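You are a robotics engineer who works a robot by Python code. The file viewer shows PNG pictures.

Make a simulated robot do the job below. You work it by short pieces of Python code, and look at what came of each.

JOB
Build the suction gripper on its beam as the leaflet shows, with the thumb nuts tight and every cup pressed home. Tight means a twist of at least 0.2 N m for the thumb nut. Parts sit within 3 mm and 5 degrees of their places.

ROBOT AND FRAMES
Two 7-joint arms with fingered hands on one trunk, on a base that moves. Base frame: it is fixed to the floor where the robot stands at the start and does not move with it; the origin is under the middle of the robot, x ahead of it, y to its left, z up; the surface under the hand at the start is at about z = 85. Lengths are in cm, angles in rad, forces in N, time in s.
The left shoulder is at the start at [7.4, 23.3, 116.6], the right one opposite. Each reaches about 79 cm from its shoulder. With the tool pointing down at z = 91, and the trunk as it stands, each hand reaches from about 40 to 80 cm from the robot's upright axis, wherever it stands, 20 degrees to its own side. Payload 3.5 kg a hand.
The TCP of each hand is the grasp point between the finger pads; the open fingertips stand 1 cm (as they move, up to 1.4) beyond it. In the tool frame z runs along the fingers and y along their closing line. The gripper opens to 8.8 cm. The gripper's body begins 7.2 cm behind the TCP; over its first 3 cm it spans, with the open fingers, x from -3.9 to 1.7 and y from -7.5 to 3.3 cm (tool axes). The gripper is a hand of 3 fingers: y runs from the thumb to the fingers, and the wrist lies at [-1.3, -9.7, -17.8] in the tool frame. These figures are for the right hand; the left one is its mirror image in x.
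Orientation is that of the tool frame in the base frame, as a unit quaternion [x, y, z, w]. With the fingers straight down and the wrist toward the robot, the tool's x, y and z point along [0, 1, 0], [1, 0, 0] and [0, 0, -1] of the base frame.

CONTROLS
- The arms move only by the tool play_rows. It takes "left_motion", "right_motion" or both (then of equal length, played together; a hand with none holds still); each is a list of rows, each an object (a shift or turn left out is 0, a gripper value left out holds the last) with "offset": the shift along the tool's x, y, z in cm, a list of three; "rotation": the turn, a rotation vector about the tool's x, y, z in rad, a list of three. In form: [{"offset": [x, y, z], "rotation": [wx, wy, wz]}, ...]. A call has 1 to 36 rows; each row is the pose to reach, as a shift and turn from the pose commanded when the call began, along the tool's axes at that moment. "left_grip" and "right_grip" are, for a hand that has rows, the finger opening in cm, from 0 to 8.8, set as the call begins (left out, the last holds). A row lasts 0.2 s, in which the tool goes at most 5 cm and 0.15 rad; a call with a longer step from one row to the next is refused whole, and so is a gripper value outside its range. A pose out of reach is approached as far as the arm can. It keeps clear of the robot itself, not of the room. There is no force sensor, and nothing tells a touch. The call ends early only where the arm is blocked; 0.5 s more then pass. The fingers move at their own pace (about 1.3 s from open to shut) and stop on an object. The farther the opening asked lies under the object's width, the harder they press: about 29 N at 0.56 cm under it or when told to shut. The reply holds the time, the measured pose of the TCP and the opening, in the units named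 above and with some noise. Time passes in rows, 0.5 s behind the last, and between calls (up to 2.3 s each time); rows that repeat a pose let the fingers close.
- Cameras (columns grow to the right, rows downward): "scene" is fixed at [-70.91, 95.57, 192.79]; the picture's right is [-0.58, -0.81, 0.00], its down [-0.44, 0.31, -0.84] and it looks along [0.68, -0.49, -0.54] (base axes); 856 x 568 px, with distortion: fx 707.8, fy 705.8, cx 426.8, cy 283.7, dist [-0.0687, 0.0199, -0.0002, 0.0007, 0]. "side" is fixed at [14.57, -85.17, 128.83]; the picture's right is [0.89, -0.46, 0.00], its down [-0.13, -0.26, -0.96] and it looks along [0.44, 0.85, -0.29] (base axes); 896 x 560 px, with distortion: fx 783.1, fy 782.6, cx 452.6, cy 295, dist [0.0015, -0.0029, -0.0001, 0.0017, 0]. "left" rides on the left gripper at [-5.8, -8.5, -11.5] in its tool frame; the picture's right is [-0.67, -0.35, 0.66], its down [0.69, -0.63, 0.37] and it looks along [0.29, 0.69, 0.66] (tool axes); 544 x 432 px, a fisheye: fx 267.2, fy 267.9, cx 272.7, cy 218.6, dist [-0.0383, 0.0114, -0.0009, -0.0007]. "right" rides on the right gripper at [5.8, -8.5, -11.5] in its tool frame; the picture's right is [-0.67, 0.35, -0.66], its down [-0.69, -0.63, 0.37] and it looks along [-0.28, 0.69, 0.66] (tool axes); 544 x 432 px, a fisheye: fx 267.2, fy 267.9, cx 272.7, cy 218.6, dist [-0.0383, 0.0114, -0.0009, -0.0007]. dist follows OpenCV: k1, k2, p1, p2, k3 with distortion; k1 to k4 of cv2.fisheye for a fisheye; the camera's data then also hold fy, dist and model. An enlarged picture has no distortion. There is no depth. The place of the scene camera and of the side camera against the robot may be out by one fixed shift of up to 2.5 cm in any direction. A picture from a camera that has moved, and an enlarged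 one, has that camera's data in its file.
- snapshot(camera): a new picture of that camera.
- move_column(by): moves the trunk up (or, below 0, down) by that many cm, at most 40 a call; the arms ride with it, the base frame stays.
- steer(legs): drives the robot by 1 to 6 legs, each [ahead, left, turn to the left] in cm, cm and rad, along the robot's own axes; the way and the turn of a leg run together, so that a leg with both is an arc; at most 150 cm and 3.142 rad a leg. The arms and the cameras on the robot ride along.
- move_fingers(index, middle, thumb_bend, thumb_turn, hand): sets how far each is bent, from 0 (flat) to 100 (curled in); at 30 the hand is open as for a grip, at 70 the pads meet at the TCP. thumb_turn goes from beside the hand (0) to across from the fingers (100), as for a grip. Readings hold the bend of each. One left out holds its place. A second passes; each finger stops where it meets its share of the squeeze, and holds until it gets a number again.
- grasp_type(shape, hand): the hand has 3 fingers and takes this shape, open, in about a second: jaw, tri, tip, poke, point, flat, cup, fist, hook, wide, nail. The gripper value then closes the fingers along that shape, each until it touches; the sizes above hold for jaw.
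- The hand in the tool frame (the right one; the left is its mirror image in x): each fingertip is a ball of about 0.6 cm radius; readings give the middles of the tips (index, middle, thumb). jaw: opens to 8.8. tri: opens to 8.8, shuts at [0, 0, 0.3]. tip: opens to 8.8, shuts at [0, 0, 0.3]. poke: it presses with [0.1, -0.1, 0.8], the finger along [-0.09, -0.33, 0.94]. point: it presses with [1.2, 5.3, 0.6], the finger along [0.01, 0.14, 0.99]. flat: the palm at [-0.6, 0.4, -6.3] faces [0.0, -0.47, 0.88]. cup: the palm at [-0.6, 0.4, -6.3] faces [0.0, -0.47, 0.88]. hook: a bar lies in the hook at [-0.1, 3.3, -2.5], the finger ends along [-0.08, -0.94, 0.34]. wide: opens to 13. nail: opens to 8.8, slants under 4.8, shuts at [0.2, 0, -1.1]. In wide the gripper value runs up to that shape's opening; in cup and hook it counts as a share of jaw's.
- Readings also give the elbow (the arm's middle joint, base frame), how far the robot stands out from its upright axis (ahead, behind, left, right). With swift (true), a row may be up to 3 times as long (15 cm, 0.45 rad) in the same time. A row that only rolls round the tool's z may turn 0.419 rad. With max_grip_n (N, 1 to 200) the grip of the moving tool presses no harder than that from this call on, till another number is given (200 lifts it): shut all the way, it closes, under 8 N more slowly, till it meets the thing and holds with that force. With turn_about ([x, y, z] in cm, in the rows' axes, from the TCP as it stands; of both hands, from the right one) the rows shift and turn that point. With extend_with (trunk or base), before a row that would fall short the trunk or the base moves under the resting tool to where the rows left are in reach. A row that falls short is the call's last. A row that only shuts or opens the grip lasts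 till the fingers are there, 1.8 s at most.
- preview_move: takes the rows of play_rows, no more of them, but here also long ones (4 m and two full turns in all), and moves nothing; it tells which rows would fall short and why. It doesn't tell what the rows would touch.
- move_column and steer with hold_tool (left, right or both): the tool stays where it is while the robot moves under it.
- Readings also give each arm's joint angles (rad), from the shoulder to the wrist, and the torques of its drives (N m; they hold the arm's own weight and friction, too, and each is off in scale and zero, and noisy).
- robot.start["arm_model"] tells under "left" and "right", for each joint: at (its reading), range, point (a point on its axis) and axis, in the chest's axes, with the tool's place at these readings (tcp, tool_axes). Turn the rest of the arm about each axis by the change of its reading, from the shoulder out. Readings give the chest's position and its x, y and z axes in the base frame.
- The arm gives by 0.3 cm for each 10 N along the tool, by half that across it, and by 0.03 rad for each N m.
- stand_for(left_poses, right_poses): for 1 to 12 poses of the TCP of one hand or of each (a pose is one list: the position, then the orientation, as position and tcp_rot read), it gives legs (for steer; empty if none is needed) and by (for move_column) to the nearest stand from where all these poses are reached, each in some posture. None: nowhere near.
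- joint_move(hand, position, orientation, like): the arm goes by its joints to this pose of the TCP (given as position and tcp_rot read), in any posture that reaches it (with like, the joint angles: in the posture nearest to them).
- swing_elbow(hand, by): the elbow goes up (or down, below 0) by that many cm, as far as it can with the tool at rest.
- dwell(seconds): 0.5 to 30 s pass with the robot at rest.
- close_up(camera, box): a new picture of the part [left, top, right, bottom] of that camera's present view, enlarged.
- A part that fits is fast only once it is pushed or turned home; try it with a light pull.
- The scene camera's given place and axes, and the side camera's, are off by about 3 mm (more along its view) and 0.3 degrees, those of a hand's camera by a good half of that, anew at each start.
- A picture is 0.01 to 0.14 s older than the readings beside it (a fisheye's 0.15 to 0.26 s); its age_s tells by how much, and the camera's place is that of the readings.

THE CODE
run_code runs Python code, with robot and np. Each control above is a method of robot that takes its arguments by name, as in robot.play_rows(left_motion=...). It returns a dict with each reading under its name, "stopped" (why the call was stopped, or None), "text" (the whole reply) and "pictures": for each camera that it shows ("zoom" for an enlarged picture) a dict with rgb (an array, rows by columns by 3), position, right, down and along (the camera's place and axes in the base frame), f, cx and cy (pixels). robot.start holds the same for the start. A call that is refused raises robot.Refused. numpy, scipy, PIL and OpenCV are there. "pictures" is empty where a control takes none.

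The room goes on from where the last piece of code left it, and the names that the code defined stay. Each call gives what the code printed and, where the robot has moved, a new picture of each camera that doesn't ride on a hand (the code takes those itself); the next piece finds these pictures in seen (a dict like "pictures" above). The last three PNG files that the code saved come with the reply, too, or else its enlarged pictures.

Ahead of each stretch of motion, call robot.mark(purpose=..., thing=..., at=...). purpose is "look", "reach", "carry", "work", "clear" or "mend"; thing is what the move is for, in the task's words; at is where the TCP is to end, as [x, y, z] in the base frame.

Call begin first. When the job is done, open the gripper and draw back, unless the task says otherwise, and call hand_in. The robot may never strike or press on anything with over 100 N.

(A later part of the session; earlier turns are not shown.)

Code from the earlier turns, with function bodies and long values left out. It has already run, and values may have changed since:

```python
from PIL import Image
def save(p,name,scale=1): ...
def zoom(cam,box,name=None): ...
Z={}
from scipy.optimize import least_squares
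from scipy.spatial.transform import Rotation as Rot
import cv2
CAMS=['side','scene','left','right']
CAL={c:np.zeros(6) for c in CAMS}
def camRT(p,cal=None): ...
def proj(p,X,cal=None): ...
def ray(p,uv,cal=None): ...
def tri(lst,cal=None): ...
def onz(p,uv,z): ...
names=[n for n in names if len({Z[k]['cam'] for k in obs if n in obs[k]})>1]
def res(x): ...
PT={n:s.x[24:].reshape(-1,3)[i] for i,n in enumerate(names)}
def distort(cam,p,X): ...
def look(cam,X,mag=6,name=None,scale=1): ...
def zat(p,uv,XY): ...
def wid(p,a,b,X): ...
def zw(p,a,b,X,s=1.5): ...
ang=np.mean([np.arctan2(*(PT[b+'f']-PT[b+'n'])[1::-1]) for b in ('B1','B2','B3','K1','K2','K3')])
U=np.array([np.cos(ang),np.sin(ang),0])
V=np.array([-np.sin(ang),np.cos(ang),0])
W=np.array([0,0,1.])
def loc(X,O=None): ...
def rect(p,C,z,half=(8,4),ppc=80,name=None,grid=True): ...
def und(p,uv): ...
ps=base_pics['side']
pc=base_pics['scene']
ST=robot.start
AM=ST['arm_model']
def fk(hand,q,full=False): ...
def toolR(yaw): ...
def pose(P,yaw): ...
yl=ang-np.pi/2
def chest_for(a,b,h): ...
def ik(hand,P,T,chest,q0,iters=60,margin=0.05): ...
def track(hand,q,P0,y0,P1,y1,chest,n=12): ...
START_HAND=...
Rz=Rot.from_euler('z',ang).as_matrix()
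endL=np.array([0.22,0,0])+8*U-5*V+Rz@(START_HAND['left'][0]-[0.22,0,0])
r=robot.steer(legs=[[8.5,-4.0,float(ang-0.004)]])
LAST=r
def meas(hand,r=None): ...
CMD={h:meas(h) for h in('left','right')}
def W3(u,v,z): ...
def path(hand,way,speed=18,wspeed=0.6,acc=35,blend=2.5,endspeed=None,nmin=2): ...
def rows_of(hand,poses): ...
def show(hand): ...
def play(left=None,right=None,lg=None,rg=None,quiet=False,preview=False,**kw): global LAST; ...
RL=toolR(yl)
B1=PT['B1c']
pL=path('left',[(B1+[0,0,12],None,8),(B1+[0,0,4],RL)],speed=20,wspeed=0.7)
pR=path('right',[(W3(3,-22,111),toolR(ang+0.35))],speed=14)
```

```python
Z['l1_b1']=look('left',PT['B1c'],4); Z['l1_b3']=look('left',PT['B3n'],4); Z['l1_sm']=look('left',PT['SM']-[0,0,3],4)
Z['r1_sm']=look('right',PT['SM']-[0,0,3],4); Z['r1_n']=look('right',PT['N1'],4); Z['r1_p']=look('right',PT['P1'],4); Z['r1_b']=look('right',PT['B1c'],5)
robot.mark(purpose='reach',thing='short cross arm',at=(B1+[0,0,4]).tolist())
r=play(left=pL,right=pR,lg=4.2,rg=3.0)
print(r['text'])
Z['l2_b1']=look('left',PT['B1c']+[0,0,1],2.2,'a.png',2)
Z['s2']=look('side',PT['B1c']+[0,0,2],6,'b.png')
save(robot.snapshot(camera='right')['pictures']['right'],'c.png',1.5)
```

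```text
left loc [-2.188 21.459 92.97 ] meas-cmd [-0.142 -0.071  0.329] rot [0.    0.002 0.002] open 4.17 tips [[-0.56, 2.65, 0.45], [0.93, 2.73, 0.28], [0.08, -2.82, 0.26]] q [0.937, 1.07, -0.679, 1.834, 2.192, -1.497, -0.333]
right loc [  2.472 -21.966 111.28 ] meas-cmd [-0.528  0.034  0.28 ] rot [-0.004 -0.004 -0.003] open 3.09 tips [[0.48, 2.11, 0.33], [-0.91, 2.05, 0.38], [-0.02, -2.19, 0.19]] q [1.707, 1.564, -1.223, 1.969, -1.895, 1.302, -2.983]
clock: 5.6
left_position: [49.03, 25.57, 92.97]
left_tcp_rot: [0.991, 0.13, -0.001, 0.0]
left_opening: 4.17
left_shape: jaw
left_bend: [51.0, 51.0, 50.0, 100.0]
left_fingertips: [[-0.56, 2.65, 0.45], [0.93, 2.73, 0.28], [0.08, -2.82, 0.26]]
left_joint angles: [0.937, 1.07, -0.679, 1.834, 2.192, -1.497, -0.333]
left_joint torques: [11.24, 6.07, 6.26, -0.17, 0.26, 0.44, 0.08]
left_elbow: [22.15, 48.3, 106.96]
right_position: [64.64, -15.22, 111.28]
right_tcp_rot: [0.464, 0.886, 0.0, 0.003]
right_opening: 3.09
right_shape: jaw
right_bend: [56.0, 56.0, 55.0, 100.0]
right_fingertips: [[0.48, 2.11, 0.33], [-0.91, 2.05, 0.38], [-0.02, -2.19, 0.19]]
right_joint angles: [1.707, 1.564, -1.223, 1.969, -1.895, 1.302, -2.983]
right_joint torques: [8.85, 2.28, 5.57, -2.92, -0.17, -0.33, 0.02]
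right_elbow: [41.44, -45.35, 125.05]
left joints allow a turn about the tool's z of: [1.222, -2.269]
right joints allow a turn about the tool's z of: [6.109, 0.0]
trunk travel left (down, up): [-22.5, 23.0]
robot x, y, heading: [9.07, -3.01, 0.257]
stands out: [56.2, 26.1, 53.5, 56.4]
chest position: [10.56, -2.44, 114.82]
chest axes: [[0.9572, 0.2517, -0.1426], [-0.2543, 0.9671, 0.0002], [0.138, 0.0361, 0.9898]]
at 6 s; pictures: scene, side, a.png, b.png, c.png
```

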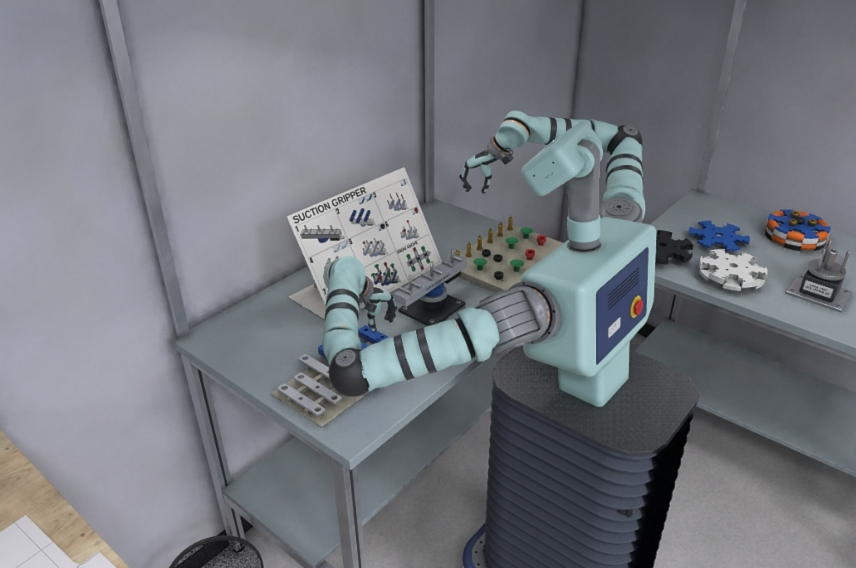

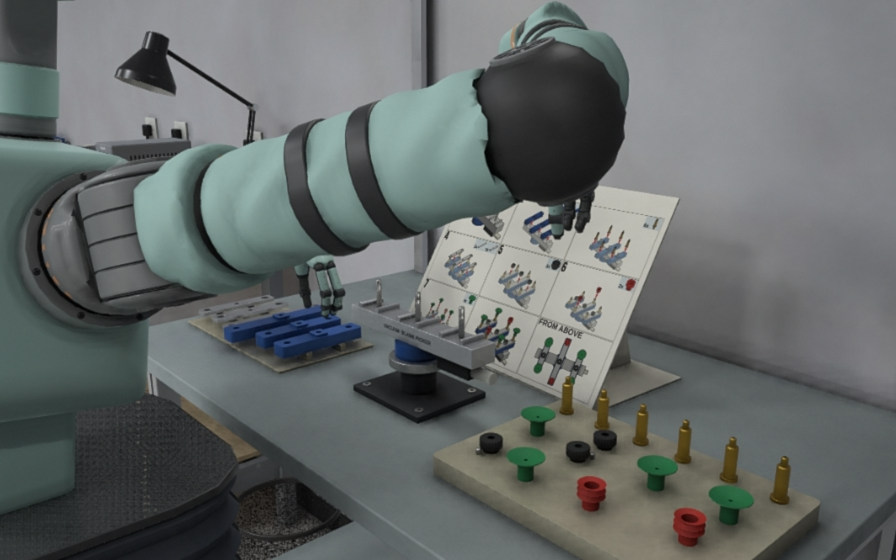

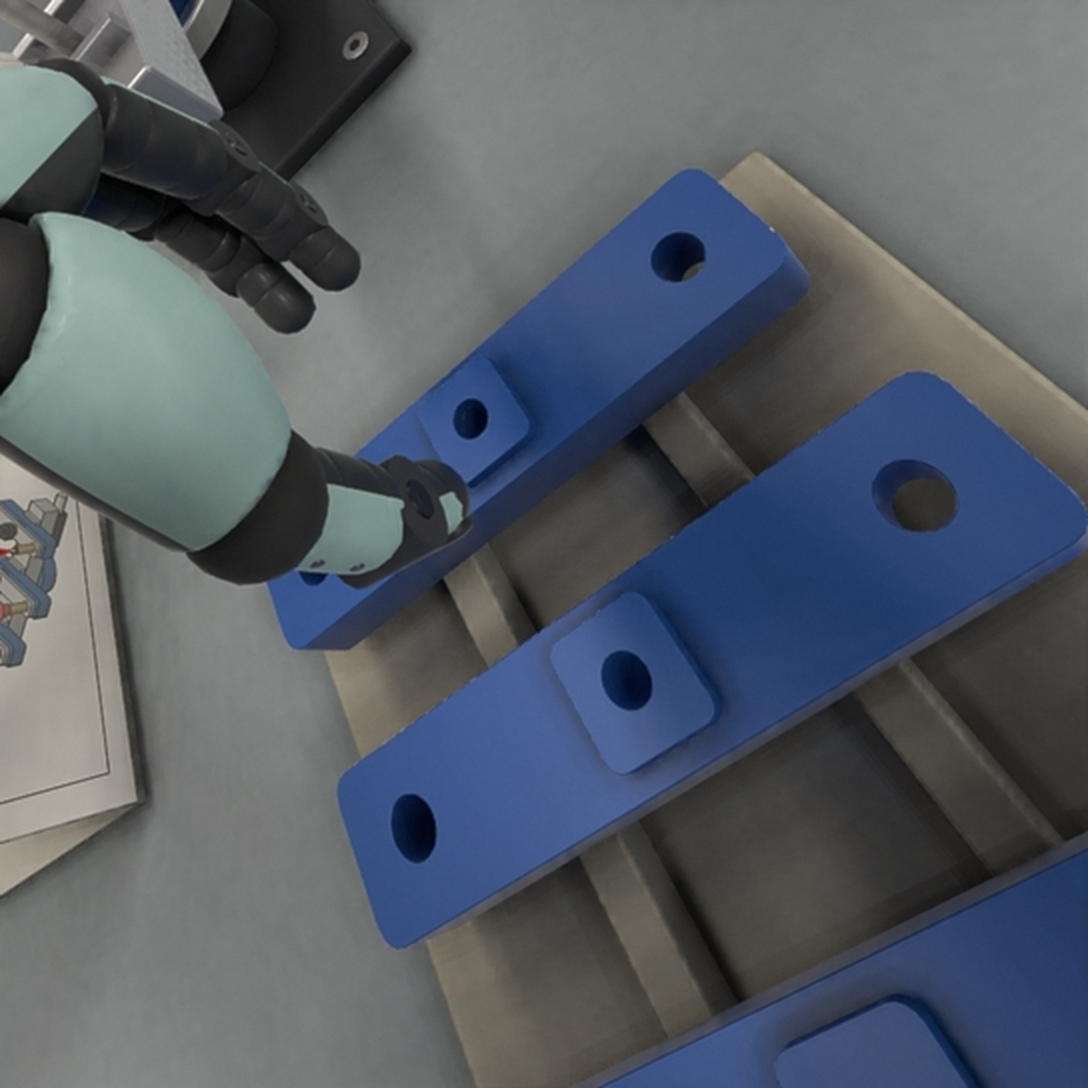

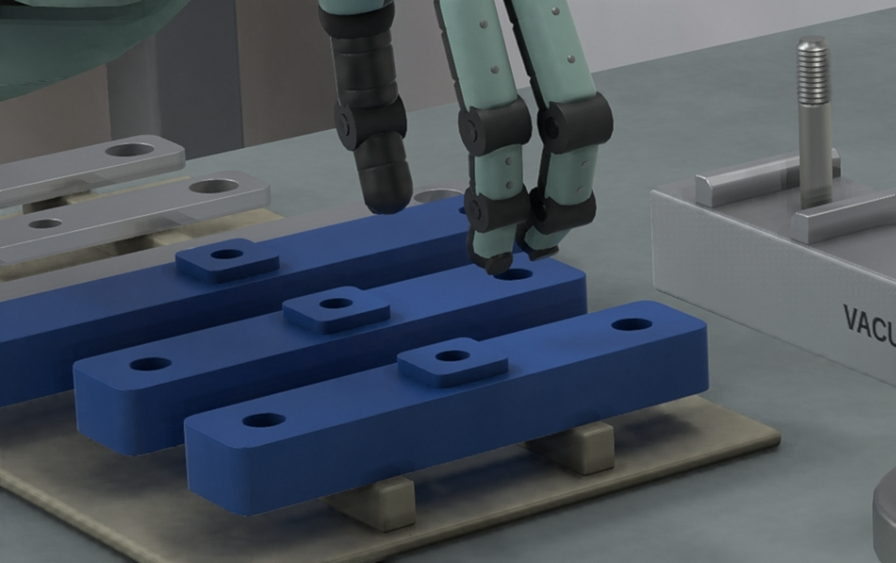

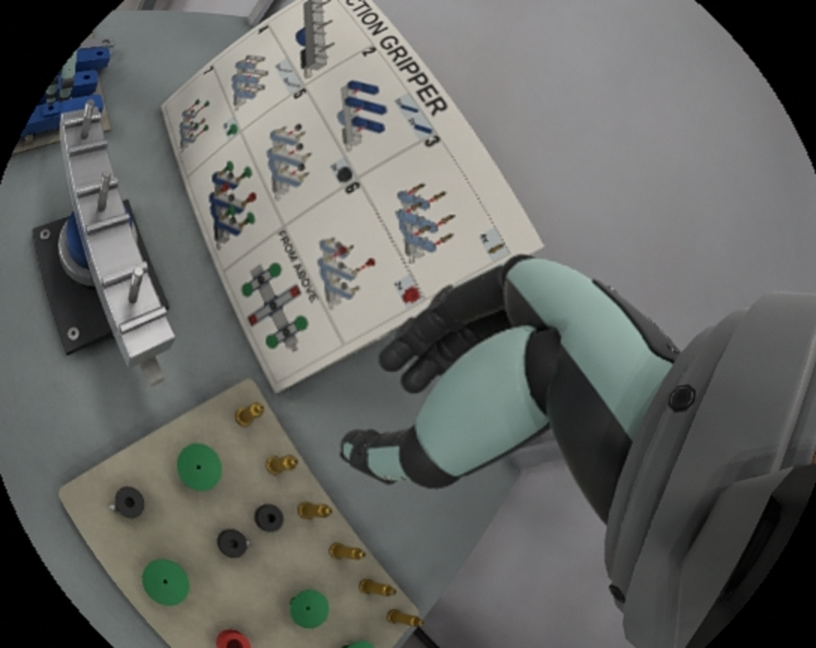

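```python
from scipy.ndimage import map_coordinates, gaussian_filter
CMD={h:meas(h) for h in('left','right')}
def grads(p):
    if 'gx' not in p:
        im=np.sqrt(p['rgb'].astype(np.float32)/255)*255
        p['gx']=np.stack([gaussian_filter(im[...,c],1.0,order=(0,1)) for c in range(3)],-1)
        p['gy']=np.stack([gaussian_filter(im[...,c],1.0,order=(1,0)) for c in range(3)],-1)
    return p['gx'],p['gy']
def gnorm(p,uv,n):
    gx,gy=grads(p); sh=uv.shape[:-1]; u=uv[...,0].astype(np.float32).reshape(sh[0],-1); v=uv[...,1].astype(np.float32).reshape(sh[0],-1)
    a=cv2.remap(gx,u,v,cv2.INTER_LINEAR).reshape(*sh,3); b=cv2.remap(gy,u,v,cv2.INTER_LINEAR).reshape(*sh,3)
    nn=n.reshape(n.shape[0],*([1]*(len(sh)-1)),2)
    return np.linalg.norm(a*nn[...,0:1]+b*nn[...,1:2],axis=-1)
def circ(C,r,Rm=np.eye(3),n=40,a0=0,a1=2*np.pi):
    t=np.linspace(a0,a1,n,endpoint=False)
    return np.asarray(C)+r*(np.cos(t)[:,None]*Rm[:,0]+np.sin(t)[:,None]*Rm[:,1]), -np.sin(t)[:,None]*Rm[:,0]+np.cos(t)[:,None]*Rm[:,1]
def seg(A,B,n=15):
    A=np.asarray(A,float);B=np.asarray(B,float);t=np.linspace(0,1,n)[:,None]; return A+(B-A)*t,np.tile((B-A)/np.linalg.norm(B-A),(n,1))
def cat(l): return np.vstack([a for a,b in l]),np.vstack([b for a,b in l])
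def uvn(p,X,T):
    uv=proj(p,X); d=proj(p,X+0.01*T)-uv; d/=np.linalg.norm(d,axis=1,keepdims=True)+1e-12
    return uv,np.stack([d[:,1],-d[:,0]],1)
def coarse(p,uv,n,R=15,cap=12):
    g=np.arange(-R,R+1); S=np.stack(np.meshgrid(g,g),-1).reshape(-1,2)
    G=gnorm(p,uv[:,None,:]+S[None],n); sc=(cap*np.tanh(G/cap)).mean(0); i=sc.argmax(); return S[i].astype(float),sc[i]
def edges(p,uv,n,R=3):
    s=np.arange(-R,R+.01,0.25); G=gnorm(p,uv[:,None,:]+n[:,None,:]*s[None,:,None],n)
    i=(G*np.exp(-0.5*(s/(R*0.9))**2)).argmax(1); idx=np.arange(len(uv))
    for _ in range(4):
        up=G[idx,np.minimum(i+1,len(s)-1)]>G[idx,i]; dn=G[idx,np.maximum(i-1,0)]>G[idx,i]; i=i+up-(dn&~up)
    g=G[idx,i]; ok=(i>0)&(i<len(s)-1)&(g>1.5)
    H,Wd=p['rgb'].shape[:2]; ok&=(uv[:,0]>3)&(uv[:,1]>3)&(uv[:,0]<Wd-4)&(uv[:,1]<H-4)
    return s[i],np.where(ok,np.tanh(g/5),0)
def find2d(p,X,T,R=15,grow=True):
    uv,n=uvn(p,X,T); d,sc=coarse(p,uv,n,R); k=0
    for it in range(3):
        s,w=edges(p,uv+d+k*n,n,2.5)
        A=np.c_[n,np.ones(len(n))*grow]; ww=w.copy()
        for j in range(5):
            x=np.linalg.solve((A*ww[:,None]).T@A+np.diag([.01,.01,1]),(A*ww[:,None]).T@s); e=s-A@x; ww=w/(1+(e/0.6)**2)
        d=d+x[:2];k+=x[2]
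    return d,float((ww>0.3).mean()),k
def cyl_sides(p,C,ax,r,z0,z1,n=10):
    t=camRT(p)[1]; d=np.asarray(C)-t; s=np.cross(d,ax); s/=np.linalg.norm(s)
    return cat([seg(C+ax*z0+s*r,C+ax*z1+s*r,n),seg(C+ax*z1-s*r,C+ax*z0-s*r,n)])
def feat(p,n):
    C=PT[n]
    if n[0]=='B': return circ(C,0.45 if n[2]=='c' else 0.54)
    if n[0]=='K': return circ(C,0.48 if n[2]=='c' else 0.74)
    if n[0]=='S':
        d=C-camRT(p)[1]; a=np.arctan2(d[1],d[0])
        return cat([circ(C,0.26,n=14,a0=a-1.2,a1=a+1.2),cyl_sides(p,C,W,0.365,-3.8,-1.7),circ(C-[0,0,4.05],0.365,n=10,a0=a+np.pi-1.1,a1=a+np.pi+1.1)])
    if n[0]=='W': return circ(C,0.28)
    if n[0]=='G': return circ(C,0.195,n=24)
    if n[0]=='N': return circ(C,0.425)
    if n[0]=='P': return cat([circ(C,0.15,n=16),cyl_sides(p,C,W,0.64,-3.9,-1.4,12)])
def draw(p,sets,name=None,scale=2):
    im=np.array(Image.fromarray(p['rgb']).resize((int(p['rgb'].shape[1]*scale),int(p['rgb'].shape[0]*scale)),Image.LANCZOS))
    for uv,col in sets:
        for a in np.atleast_2d(uv):
            if np.all(np.abs(a)<1e4): cv2.circle(im,(int(round(((a[0]+.5)*scale-.5)*16)),int(round(((a[1]+.5)*scale-.5)*16))),20,col,-1,cv2.LINE_AA,4)
    if name: Image.fromarray(im).save(name)
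    return im
Z['r2_sm']=look('right',PT['SM']-[0,0,3],4); Z['r2_n']=look('right',PT['N2'],3); Z['r2_sr']=look('right',PT['SR']-[0,0,3],4);Z['r2_p']=look('right',PT['P2'],3)
Z['c_beam']=look('scene',PT['SM']-[0,0,3],6); Z['l2_b2']=look('left',PT['B2c'],1.8); Z['l2_b3']=look('left',PT['B3c'],2.2)
FE=[n for n in names if n[0] in 'BKSGNP']
AUTO={}
for k,p in Z.items():
    H,Wd=p['rgb'].shape[:2]; o={}
    for n in FE:
        if (PT[n]-p['position'])@p['along']<5: continue
        c=proj(p,PT[n])
        X,T=feat(p,n); uv=proj(p,X)
        if uv.min()<8 or uv[:,0].max()>Wd-8 or uv[:,1].max()>H-8: continue
        d,q,g=find2d(p,X,T,14 if k[1] in'12' else 5)
        if q>0.65 and abs(g)<1.5: o[n]=c+d
    AUTO[k]=o; print(k,{n:tuple(np.round(o[n]-proj(p,PT[n]),1).tolist()) for n in o})
```

```text
s_bars {'B1c': (0.1, -0.3), 'B1f': (-0.0, -0.5), 'B1n': (-0.1, -0.2), 'B2c': (0.3, -0.2), 'B2f': (0.7, 0.2), 'B2n': (-0.1, -0.2), 'B3c': (-0.4, -0.1), 'B3f': (-0.1, -0.1), 'B3n': (0.0, -0.2), 'K1c': (-0.5, -0.0), 'K1f': (0.1, 0.6), 'K1n': (0.1, 0.1), 'K2c': (-0.1, 0.5), 'K2f': (0.1, -0.2), 'K2n': (-0.5, 0.3), 'K3n': (0.2, 1.1)}
s_tray1 {'G1': (-0.7, -0.4), 'G2': (-0.0, -0.1), 'N1': (0.1, -0.2), 'N2': (0.6, -0.6), 'N3': (-0.3, -0.1), 'P1': (-0.7, -0.9), 'P2': (-0.1, -0.0), 'P3': (0.7, -0.4)}
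s_tray2 {'G3': (-0.3, 0.3), 'G4': (-0.0, -0.1), 'N3': (-0.3, -0.1), 'P3': (0.7, -0.3), 'P4': (-0.1, 0.0), 'P5': (0.6, -0.6), 'P6': (1.0, 0.2)}
c_bars {'B1c': (-0.5, -0.3), 'B1f': (-0.0, -0.5), 'B1n': (-0.2, -0.6), 'B2c': (0.4, -0.7), 'B2f': (0.2, -0.4), 'B2n': (0.3, -0.5), 'B3c': (-0.1, -0.0), 'B3f': (0.1, -0.0), 'B3n': (0.1, -0.6), 'K1c': (0.1, -0.0), 'K1f': (0.8, -0.0), 'K1n': (-0.7, -0.1), 'K2c': (0.3, -0.1), 'K2f': (-0.0, -0.3), 'K2n': (-0.1, -0.1), 'K3c': (-0.3, -0.3), 'K3f': (0.4, 0.7), 'K3n': (-0.4, 0.2)}
c_tray {'G1': (-0.1, -0.4), 'G2': (0.3, -0.5), 'G3': (-0.0, -0.0), 'G4': (-0.6, -0.1), 'N1': (-0.4, -0.3), 'N2': (-0.0, -0.8), 'N3': (-0.0, -0.2), 'P2': (-0.4, -0.2), 'P3': (-0.6, -0.6), 'P4': (-0.6, -0.2), 'P5': (-0.3, -0.6), 'P6': (-0.1, -0.7), 'SM': (-0.1, -1.1), 'SR': (-0.3, 5.8)}
s_beam {'B1c': (0.0, -0.3), 'B1f': (-0.2, -0.4), 'B2f': (0.4, 0.2), 'B3f': (-0.2, -0.1), 'G1': (-0.7, -0.6), 'K3f': (-1.3, -0.1), 'SL': (-0.8, 0.3), 'SM': (-0.8, -1.9), 'SR': (0.3, -1.7)}
l_bars {'B1c': (-0.7, 0.0), 'B1f': (-0.6, -0.0), 'B1n': (-0.5, 0.1), 'B2c': (-0.3, -0.3), 'B2f': (-0.4, -0.2), 'B2n': (-0.1, 0.2), 'B3n': (-0.2, 0.1), 'K1c': (-0.2, 0.3), 'K1f': (0.1, -0.0), 'K1n': (-0.2, 0.1), 'K2c': (-0.1, 0.1), 'K2f': (-0.4, 0.0), 'K2n': (-0.1, 0.3), 'K3c': (-0.4, -0.0), 'K3n': (0.1, -0.3)}
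l_beam {'G1': (-1.0, 0.0), 'SL': (-0.1, -1.6), 'SM': (-0.9, -0.6), 'SR': (-1.4, -1.0)}
r_beam {'SL': (-0.2, -0.6), 'SM': (-0.5, -0.9), 'SR': (0.3, -0.7)}
r_tray {'G1': (-0.0, -0.2), 'G2': (0.4, 0.3), 'G3': (0.4, -0.1), 'N1': (0.3, -0.1), 'N2': (0.7, -0.2), 'N3': (0.5, -0.4), 'P1': (0.3, -0.7), 'P2': (0.4, -0.8), 'P3': (0.9, -1.0), 'P4': (0.6, -0.9), 'P5': (1.1, -0.7)}
l_tray {'G1': (-0.5, -0.3), 'G2': (-0.5, -0.5), 'G3': (-0.8, -0.2), 'G4': (-1.5, 0.1), 'N1': (-0.8, -0.3), 'N2': (-0.8, -0.5), 'N3': (-0.7, -0.2), 'P1': (-0.8, -0.7), 'P2': (-0.7, -0.1), 'P3': (-1.2, -0.0), 'P4': (-1.1, -1.1), 'P5': (-1.0, -1.4), 'P6': (-1.2, 0.4), 'SR': (0.2, 3.5)}
r_bars {'B1c': (-0.2, -0.4), 'B1f': (-0.2, -0.4), 'B1n': (-0.4, -0.3), 'B2c': (-0.1, -0.2), 'B2f': (0.0, -0.2), 'B2n': (-0.5, -0.1), 'B3f': (-0.3, -0.3), 'K3f': (-0.0, 0.2), 'SL': (-0.3, -0.4), 'SM': (-0.3, -0.6)}
s_n {'G1': (-1.0, -0.4), 'G2': (-0.0, -0.1), 'N1': (0.2, -0.3), 'N2': (0.8, -0.9)}
s_p {'P4': (0.3, 0.7), 'P5': (1.3, -0.5), 'P6': (1.8, 0.3)}
s_sr {'SM': (-1.0, -2.8), 'SR': (0.8, -2.6)}
s_b {'B1c': (0.5, -0.1), 'B1f': (0.2, -0.4), 'B1n': (0.2, -0.1), 'B2c': (0.4, 0.0), 'B2f': (1.2, 0.6), 'B2n': (-0.2, -0.0), 'B3c': (-0.5, 0.1), 'B3f': (0.1, 0.2), 'K1f': (0.4, 1.1), 'K2c': (-0.3, 0.7), 'K2f': (0.2, -0.0), 'K3f': (-0.7, 1.2)}
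c_b {'B1c': (-0.4, -0.3), 'B1f': (0.1, -0.4), 'B1n': (0.0, -0.5), 'B2c': (0.7, -0.7), 'B2f': (0.3, -0.3), 'B2n': (0.4, -0.4), 'B3c': (0.1, 0.2), 'B3f': (0.2, 0.1), 'B3n': (0.3, -0.5), 'K2c': (0.5, 0.2), 'K2f': (0.1, -0.3), 'K3c': (-0.1, -0.1), 'K3f': (0.6, 0.9), 'K3n': (-0.2, 0.5)}
c_k {'B2c': (0.9, -0.8), 'B2n': (0.8, -0.6), 'B3c': (0.3, -0.1), 'B3f': (0.5, -0.1), 'B3n': (0.5, -0.8), 'K1c': (0.4, -0.2), 'K1f': (1.3, -0.4), 'K1n': (-0.6, -0.4), 'K2c': (0.7, -0.2), 'K2f': (0.1, -0.5), 'K2n': (0.2, -0.3), 'K3c': (0.0, -0.5), 'K3f': (0.8, 0.7), 'K3n': (0.0, -0.0)}
r_sm {'SL': (-0.0, -0.8), 'SM': (-0.5, -0.9)}
l_sm {'SL': (-0.1, -2.6), 'SM': (-1.5, -0.8), 'SR': (-2.2, -1.4)}
s_hr {}
s_hl {}
c_hr {}
s_sl {'B1c': (0.6, -0.2), 'B1f': (0.1, -0.4), 'B2f': (1.1, 0.5), 'B3f': (0.0, 0.2), 'K3f': (-0.5, 1.3), 'SM': (-0.5, -3.0)}
c_sr {'G1': (-0.2, -0.4), 'G2': (-0.3, -0.7), 'G3': (-0.3, -0.2), 'N1': (-0.7, -0.6), 'N2': (-0.4, -1.2), 'N3': (-0.4, -0.5), 'P2': (-0.7, -0.4), 'P3': (-1.0, -1.0), 'P4': (-0.9, -0.4), 'P5': (-0.7, -1.0), 'P6': (-0.4, -0.8), 'SM': (-0.1, -1.3), 'SR': (-0.6, 5.9)}
r_sl {'B1f': (-0.4, -0.7), 'SL': (-0.1, -0.6), 'SM': (-0.4, -0.7)}
r_sr {'SM': (-0.6, -1.1), 'SR': (1.2, -1.2)}
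l_sl {'SL': (0.1, -2.5)}
l_sr {'G1': (-1.0, -0.0), 'N2': (-1.3, -0.8), 'N3': (-1.6, 0.1), 'P1': (-1.3, -0.1), 'P2': (-1.7, 0.2), 'SM': (-1.1, -0.4), 'SR': (-1.5, -1.0)}
l1_b1 {'B1c': (-4.1, -1.9), 'B1f': (-3.4, -1.2), 'B1n': (-4.1, -2.5), 'B2c': (-2.8, -1.8), 'B2f': (-2.8, -1.5), 'B2n': (-3.2, -2.0), 'B3c': (-2.9, -1.3), 'B3n': (-2.8, -2.1), 'K3n': (-2.4, -2.3)}
l1_b3 {'B1n': (-3.5, -2.1), 'B2c': (-2.4, -1.6), 'B2n': (-2.8, -1.7), 'B3c': (-2.5, -1.2), 'B3n': (-2.3, -1.8), 'K1n': (-1.9, -1.3), 'K2c': (-1.8, -1.1), 'K2n': (-1.9, -1.1), 'K3c': (-2.1, -1.2), 'K3f': (-1.6, -0.6), 'K3n': (-2.0, -2.0)}
l1_sm {'G1': (-6.1, 0.7), 'P1': (-4.0, -0.8), 'P2': (-5.2, 0.0), 'P3': (-6.3, 0.2), 'SL': (-1.8, -1.7), 'SM': (-3.6, -0.5)}
r1_sm {'B1f': (2.0, -1.9), 'N1': (-0.2, -2.0), 'SL': (1.1, -1.5), 'SM': (0.4, -1.9), 'SR': (0.6, -1.9)}
r1_n {'G1': (-0.4, -1.4), 'G2': (-0.4, -1.6), 'G3': (-0.8, -1.2), 'N1': (-0.1, -1.9), 'N2': (-0.3, -1.3), 'N3': (-13.5, 14.2), 'P1': (0.4, -1.4), 'SR': (0.4, -1.8)}
r1_p {'G1': (-0.4, -1.9), 'G3': (-1.0, -1.5), 'N1': (-0.0, -2.6), 'N2': (0.0, -1.9), 'P1': (0.1, -1.9), 'P4': (-0.2, -2.0), 'SR': (1.2, -2.7)}
r1_b {'B1c': (2.3, -2.0), 'B1f': (1.8, -1.7), 'B1n': (2.7, -2.2), 'B2c': (3.0, -1.4), 'B2f': (2.7, -1.1), 'B3c': (3.2, -1.6), 'B3f': (2.5, -1.1), 'K3f': (2.8, -0.4), 'SL': (0.9, -1.4)}
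l2_b1 {'B1c': (-2.7, -5.0), 'B1n': (-3.1, -6.0), 'B2c': (-3.5, -8.2), 'B2f': (-2.9, -6.3), 'B2n': (-3.9, -9.1)}
s2 {'B1c': (0.3, -0.3), 'B1f': (-0.4, -0.5), 'B1n': (0.0, -0.3), 'B2c': (0.2, -0.1), 'B2f': (0.8, 0.6), 'B2n': (-0.1, -0.2), 'B3c': (-0.5, -0.1), 'K1f': (0.4, 0.9), 'K2c': (-0.2, 0.5), 'K2f': (0.4, -0.2), 'K3f': (0.4, 1.5)}
r2_sm {'B1c': (0.5, -1.5), 'B1f': (-0.9, -2.3), 'B2c': (-7.4, 7.1), 'B2f': (0.6, -1.1), 'B3c': (-5.0, 6.9), 'B3f': (0.4, -1.4), 'K3c': (7.8, -11.2), 'K3f': (0.5, -1.3), 'SL': (-1.1, -3.1), 'SM': (0.1, 3.0)}
r2_n {'G1': (-0.1, -0.4), 'G2': (-0.3, 0.4), 'G3': (0.2, 0.3), 'G4': (0.3, 0.1), 'N1': (-0.5, -0.2), 'N2': (0.4, 0.0), 'N3': (0.5, -0.2), 'P1': (-3.8, 1.7), 'P2': (1.0, -0.6), 'P3': (1.3, -0.5)}
r2_sr {'SR': (1.2, -2.4)}
r2_p {'G1': (0.2, -0.5), 'G2': (-0.6, 1.5), 'G3': (0.6, 0.7), 'N2': (0.7, 0.5), 'N3': (0.7, -0.2), 'P1': (1.0, -1.0), 'P2': (1.3, -0.9), 'P3': (1.9, -0.7), 'P4': (1.4, -0.4), 'P5': (2.1, 0.4), 'P6': (1.8, 0.8)}
c_beam {'G1': (-0.2, -0.3), 'N1': (-0.6, -0.4), 'N2': (-0.2, -1.0), 'N3': (-0.3, -0.4), 'P2': (-0.5, -0.2), 'P3': (-0.8, -0.9), 'P4': (-0.9, -0.4), 'SL': (1.9, -3.2), 'SM': (-0.1, -0.8), 'SR': (-0.6, 5.9)}
l2_b2 {'B1c': (-1.5, -2.8), 'B1f': (-1.7, -1.6), 'B1n': (-2.0, -3.4), 'B2c': (-1.9, -4.2), 'B2f': (-1.6, -3.3), 'B2n': (-2.1, -4.7), 'B3c': (-1.8, -5.1), 'B3f': (-1.4, -3.7), 'B3n': (-3.5, -7.5), 'G1': (-11.8, 4.2), 'N3': (-6.9, 8.5), 'P1': (-13.5, 6.7), 'P2': (-13.6, -12.1), 'P3': (-12.5, -4.7), 'SL': (-2.0, -3.9), 'SM': (-1.0, -1.7)}
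l2_b3 {'B1c': (-1.8, -3.0), 'B1f': (-1.7, -1.8), 'B1n': (-2.1, -3.8), 'B2c': (-2.2, -4.8), 'B2f': (-1.8, -3.8), 'B2n': (-2.4, -5.3), 'B3c': (-1.9, -5.6), 'B3f': (-1.7, -4.4), 'B3n': (-3.9, -8.7)}
at 6 s; pictures: 090_zoom.png, 092_zoom.png, 094_zoom.png
```

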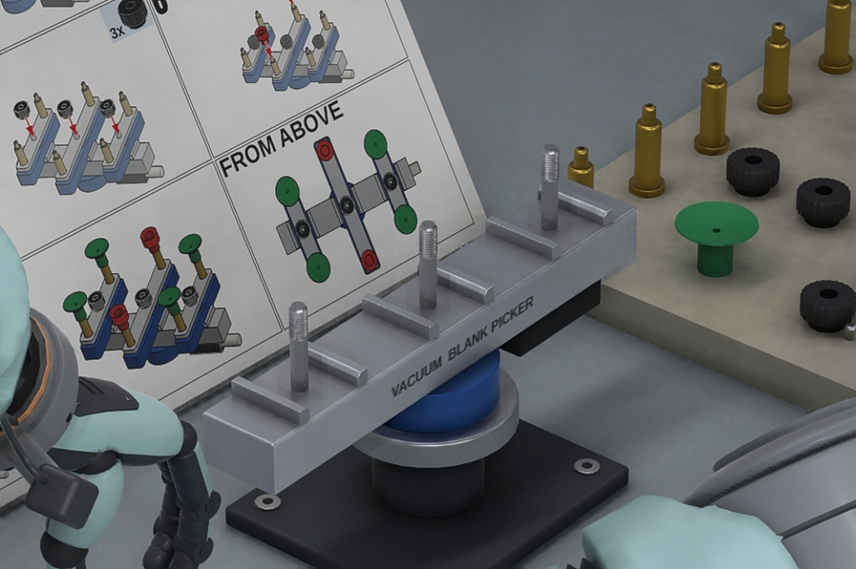

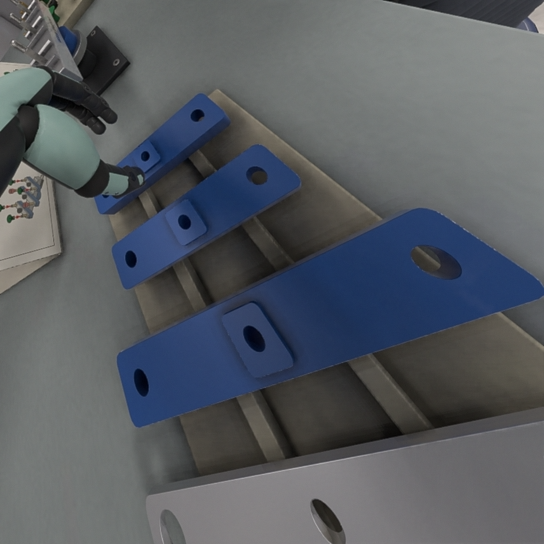

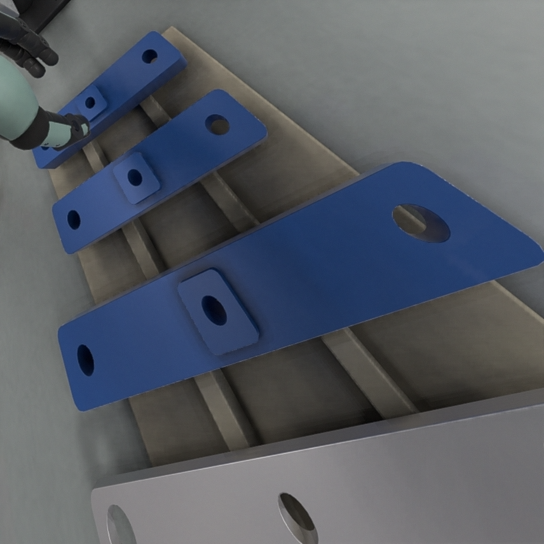

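```python
def camRT(p,cal=None):
    if 'R0' not in p:
        R=np.array([p['right'],p['down'],p['along']]).T; u,_,vt=np.linalg.svd(R); p['R0']=u@vt
    R=p['R0']; c=(cal or CAL)[p['cam']]
    if p['cam'] in('left','right'): c=c+(cal or CAL).get(stn(p),0)
    return R@Rot.from_rotvec(c[3:]).as_matrix(), np.array(p['position'])+R@c[:3]
def stn(p): return (p['cam'],)+tuple(np.round(p['position'],2).tolist())
LOOSE={stn(Z['l1_b1']),stn(Z['r1_sm'])}
def BA(verbose=True):
    ks=[k for k in AUTO if AUTO[k]]
    S=sorted({stn(Z[k]) for k in ks if Z[k]['cam'] in('left','right')}); keys=CAMS+S
    ns=sorted({n for k in ks for n in AUTO[k]}); m=6*len(keys)
    idx={k:[ns.index(n) for n in AUTO[k]] for k in ks}; uv={k:np.array(list(AUTO[k].values())) for k in ks}
    cnt={}
    for k in ks:
        for n in AUTO[k]: cnt[(stn(Z[k]),n)]=cnt.get((stn(Z[k]),n),0)+1
    wt={k:np.array([1/np.sqrt(cnt[(stn(Z[k]),n)])/(1.0 if n[0]=='S' else 0.4) for n in AUTO[k]])[:,None] for k in ks}
    def res(x):
        cal={c:x[6*i:6*i+6] for i,c in enumerate(keys)}; X=x[m:].reshape(-1,3); r=[]
        for k in ks:
            e=(proj(Z[k],X[idx[k]],cal)-uv[k])*wt[k]; a=np.linalg.norm(e,axis=1,keepdims=True)+1e-9
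            r.append((e*np.sqrt(4*np.log1p(a*a/4))/a).ravel())
        for c in keys:
            s=(1.5,0.004) if c in('side','scene') else (0.12,0.002) if c in CAMS else (0.2,0.003) if c in LOOSE else (0.04,0.0012)
            r.append(cal[c]/np.repeat(s,3))
        r.append((ps['R0']@cal['side'][:3]-pc['R0']@cal['scene'][:3])/0.35)
        g=lambda n:X[ns.index(n)]
        r.append((g('SL')+g('SR')-2*g('SM'))/0.02); r.append([(g('SL')-g('SR'))[2]/0.02,(np.linalg.norm(g('SL')-g('SR'))-17)/0.02])
        for grp in(['B1n','B1f','B2n','B2f','B3n','B3f'],['K1n','K1f','K1c','K2n','K2f','K2c','K3n','K3c','K3f'],['P%d'%i for i in range(1,7)],['G1','G2','G3','G4'],['N1','N2','N3']):
            z=np.array([g(n)[2] for n in grp]); r.append((z-z.mean())/0.02)
        r.append([(np.linalg.norm(g(b+'f')-g(b+'n'))-(16 if b[1]=='3' else 11))/0.02 for b in('B1','B2','B3','K1','K2','K3')])
        return np.concatenate(r)
    camRT(ps);camRT(pc)
    s=least_squares(res,np.r_[np.concatenate([CAL.get(c,np.zeros(6)) for c in keys]),np.array([PT[n] for n in ns]).ravel()],x_scale='jac',max_nfev=30)
    for i,c in enumerate(keys):
        CAL[c]=s.x[6*i:6*i+6]
        if verbose: print(c,CAL[c][:3],CAL[c][3:]*1000)
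    for i,n in enumerate(ns):
        X=s.x[m:].reshape(-1,3)[i]
        if verbose: print(n,X,X-PT[n])
        PT[n]=X
    print('rms',np.sqrt(np.mean(s.fun**2)))
for k in AUTO:
    for n in list(AUTO[k]):
        e=AUTO[k][n]-proj(Z[k],PT[n])
        if (k[0]=='c' and n=='SR') or (k.startswith('l2') and n[0] in'GNP') or (k=='r2_sm' and n in('B2c','B3c','K3c','SM')) or (k,n) in[('r1_n','N3'),('l_tray','SR'),('r2_n','P1')]: del AUTO[k][n]
AUTO['c_beam']['SR']=np.array([550.5,148.]);
BA()
for b in ('B1','B2','B3','K1','K2','K3'): print(b,np.degrees(np.arctan2(*(PT[b+'f']-PT[b+'n'])[1::-1])))
d=PT['SL']-PT['SR']; print('beam',np.degrees(np.arctan2(d[1],d[0]))-90)
p=Z['c_beam']; draw(p,[(proj(p,feat(p,n)[0]),(255,0,0)) for n in('SL','SM','SR')],'a.png',1.5)
p=Z['s_sr']; draw(p,[(proj(p,feat(p,n)[0]),(255,0,0)) for n in('SL','SM','SR')],'b.png',1.5);
```

```text
side [0.356 0.084 1.441] [ 2.189  0.765 -2.208]
scene [-1.096  0.099  0.641] [ 0.732 -4.88   2.271]
left [0.143 0.152 0.086] [-0.693  1.406 -0.784]
right [ 0.085 -0.021 -0.226] [-0.366  0.584 -0.17 ]
('left', 36.24, 15.29, 133.24) [-0.008 -0.024 -0.009] [-0.248 -0.098 -0.923]
('left', 40.52, 21.09, 133.28) [ 0.083  0.018 -0.078] [-0.522  1.841  0.815]
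('left', 41.31, 32.19, 104.54) [0.02  0.041 0.022] [0.082 0.309 0.511]
('right', 36.75, -6.13, 138.64) [ 0.033  0.005 -0.018] [-0.083  0.417  0.623]
('right', 46.26, 0.61, 138.55) [ 0.077  0.072 -0.151] [ 0.289 -0.244 -0.94 ]
('right', 54.58, -15.29, 122.72) [-0.026 -0.01  -0.001] [-0.096 -0.168 -0.534]
B1c [49.085 25.635 88.762] [-0.065 -0.04   0.121]
B1f [54.397 27.043 88.358] [-0.085 -0.047  0.139]
B1n [43.765 24.229 88.359] [-0.072 -0.057  0.128]
B2c [47.65  31.041 88.764] [-0.078 -0.094  0.125]
B2f [52.962 32.448 88.358] [-0.065 -0.077  0.104]
B2n [42.329 29.633 88.36 ] [-0.083 -0.085  0.122]
B3c [46.216 36.452 88.764] [-0.087 -0.063  0.102]
B3f [53.946 38.492 88.358] [-0.086 -0.07   0.103]
B3n [38.476 34.408 88.362] [-0.074 -0.088  0.111]
G1 [ 62.02  -15.387  89.16 ] [-0.107  0.035  0.196]
G2 [ 55.342 -23.356  89.16 ] [-0.09   0.021  0.2  ]
G3 [ 66.11  -30.854  89.162] [-0.096  0.05   0.197]
G4 [ 68.168 -38.584  89.158] [-0.062  0.077  0.202]
K1c [42.27  51.324 87.152] [-0.083 -0.087  0.08 ]
K1f [47.583 52.731 87.149] [-0.07  -0.123  0.06 ]
K1n [36.948 49.921 87.153] [-0.051 -0.071  0.066]
K2c [43.55  46.497 87.149] [-0.077 -0.094  0.073]
K2f [48.861 47.904 87.149] [-0.064 -0.08   0.092]
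K2n [38.226 45.092 87.155] [-0.077 -0.084  0.077]
K3c [46.756 41.872 87.153] [-0.062 -0.073  0.092]
K3f [54.478 43.919 87.153] [-0.098 -0.084  0.063]
K3n [39.007 39.831 87.162] [-0.053 -0.081  0.043]
N1 [ 55.162 -16.558  88.663] [-0.078  0.025  0.186]
N2 [ 62.548 -22.513  88.662] [-0.081  0.019  0.219]
N3 [ 66.841 -21.639  88.663] [-0.093  0.041  0.2  ]
P1 [ 68.397 -12.154  91.771] [-0.114  0.033  0.218]
P2 [ 69.783 -17.371  91.765] [-0.086  0.045  0.19 ]
P3 [ 71.167 -22.589  91.763] [-0.055  0.048  0.207]
P4 [ 72.549 -27.811  91.764] [-0.069  0.062  0.191]
P5 [ 73.931 -33.03   91.764] [-0.066  0.048  0.228]
P6 [ 75.319 -38.241  91.758] [-0.061  0.048  0.219]
SL [54.341 13.595 99.436] [-0.146 -0.097  0.279]
SM [56.514  5.381 99.442] [-0.119 -0.003  0.192]
SR [58.687 -2.835 99.442] [-0.088 -0.     0.206]
rms 0.34366893154625144
B1 14.827755961206607
B2 14.825944063899302
B3 14.788830613087569
K1 14.802144257579831
K2 14.811845289530883
K3 14.801900507111098
beam 14.815595374752661
at 6 s; pictures: a.png, b.png
```

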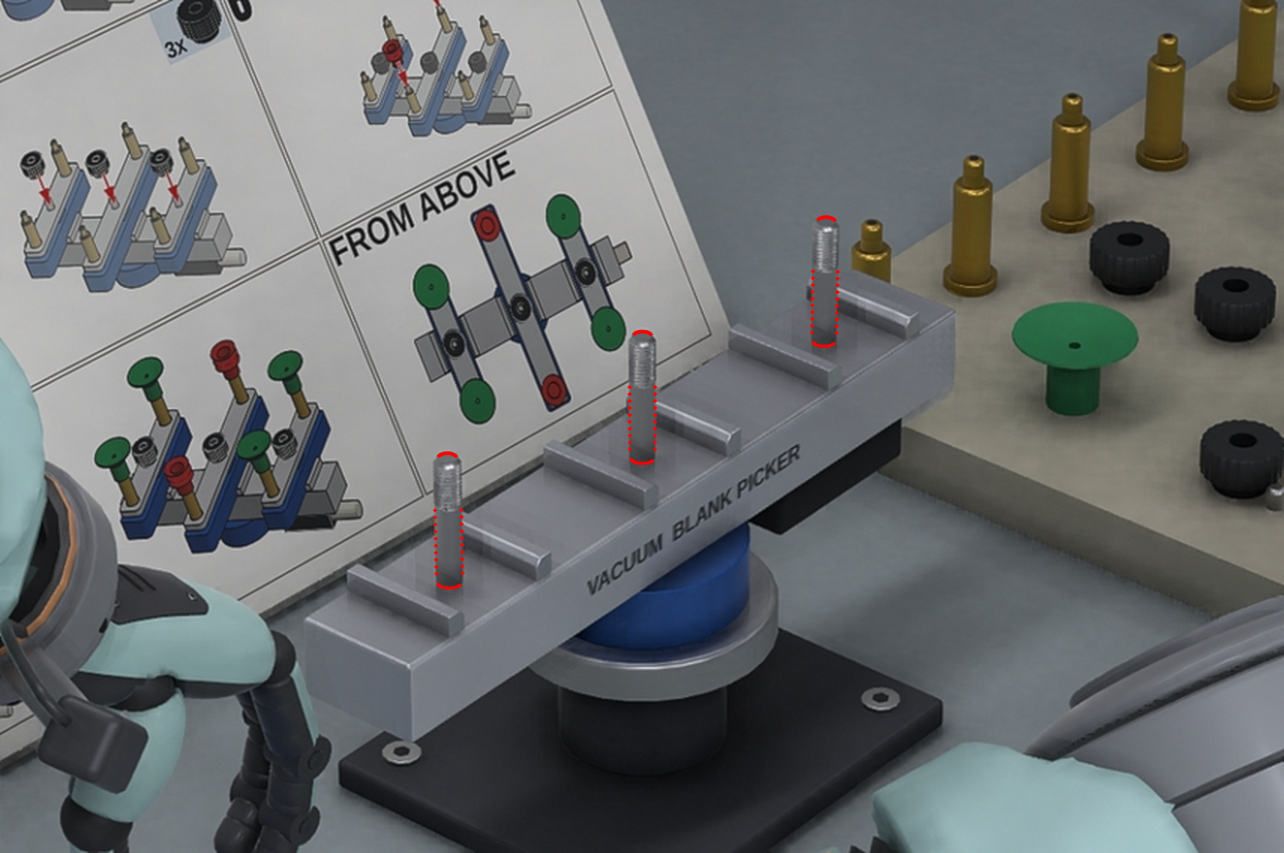

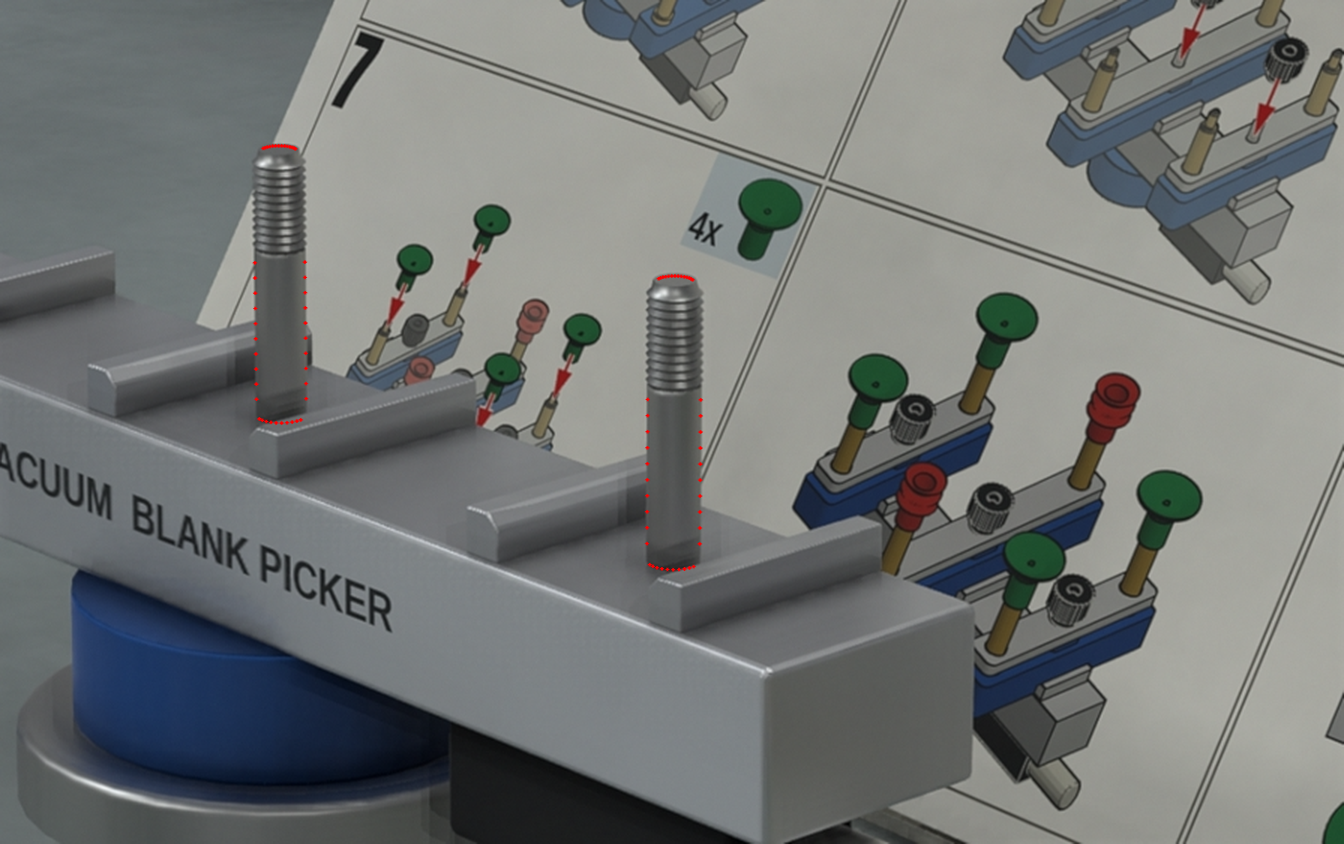

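```python
ang=np.radians(14.81);U=np.array([np.cos(ang),np.sin(ang),0]);V=np.array([-np.sin(ang),np.cos(ang),0]);UVW=np.array([U,V,W]).T
yl=ang-np.pi/2;RL=toolR(yl)
def tips(hand):
    P,R_=meas(hand); return P+np.array(LAST[hand+'_fingertips'])@R_.T
def ball(p,C,r=0.6,n=24):
    d=C-camRT(p)[1]; d/=np.linalg.norm(d); a=np.cross(d,W);a/=np.linalg.norm(a); return circ(C,r,np.array([a,np.cross(d,a),d]).T,n)
p=Z['s2']; im1=draw(p,[(proj(p,ball(p,t)[0]),(255,0,0)) for t in tips('left')],None,2)[200:700,500:1400]
p=Z['l2_b1']; im2=draw(p,[(proj(p,ball(p,t)[0]),(255,0,0)) for t in tips('left')],None,2)[150:650,0:900]
Image.fromarray(np.vstack([im1,im2])).save('a.png')
def hold(hand,n=1): return [CMD[hand]]*n
def at(X,z): return np.array([X[0],X[1],z])
G=at(PT['B1c'],88.15)-0.1*U
robot.mark(purpose='reach',thing='short cross arm',at=G.tolist())
r=play(left=path('left',[(G+[0,0,2],RL),(G,RL)],speed=8,acc=20))
print(loc(G))
Z['t1']=look('left',PT['B1c'],2.5,'b.png',1.5)
Z['t2']=look('side',PT['B1c'],6,'c.png')
```

```text
left loc [-2.082 21.444 88.03 ] meas-cmd [ 0.023 -0.036 -0.12 ] rot [-0.003 -0.006 -0.002] open 4.17 tips [[-0.56, 2.65, 0.45], [0.93, 2.73, 0.28], [0.08, -2.82, 0.26]] q [0.848, 1.014, -0.693, 1.796, 2.094, -1.442, -0.428]
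[-2.105 21.48  88.15 ]
at 7 s; pictures: scene, side, a.png, b.png, c.png
```

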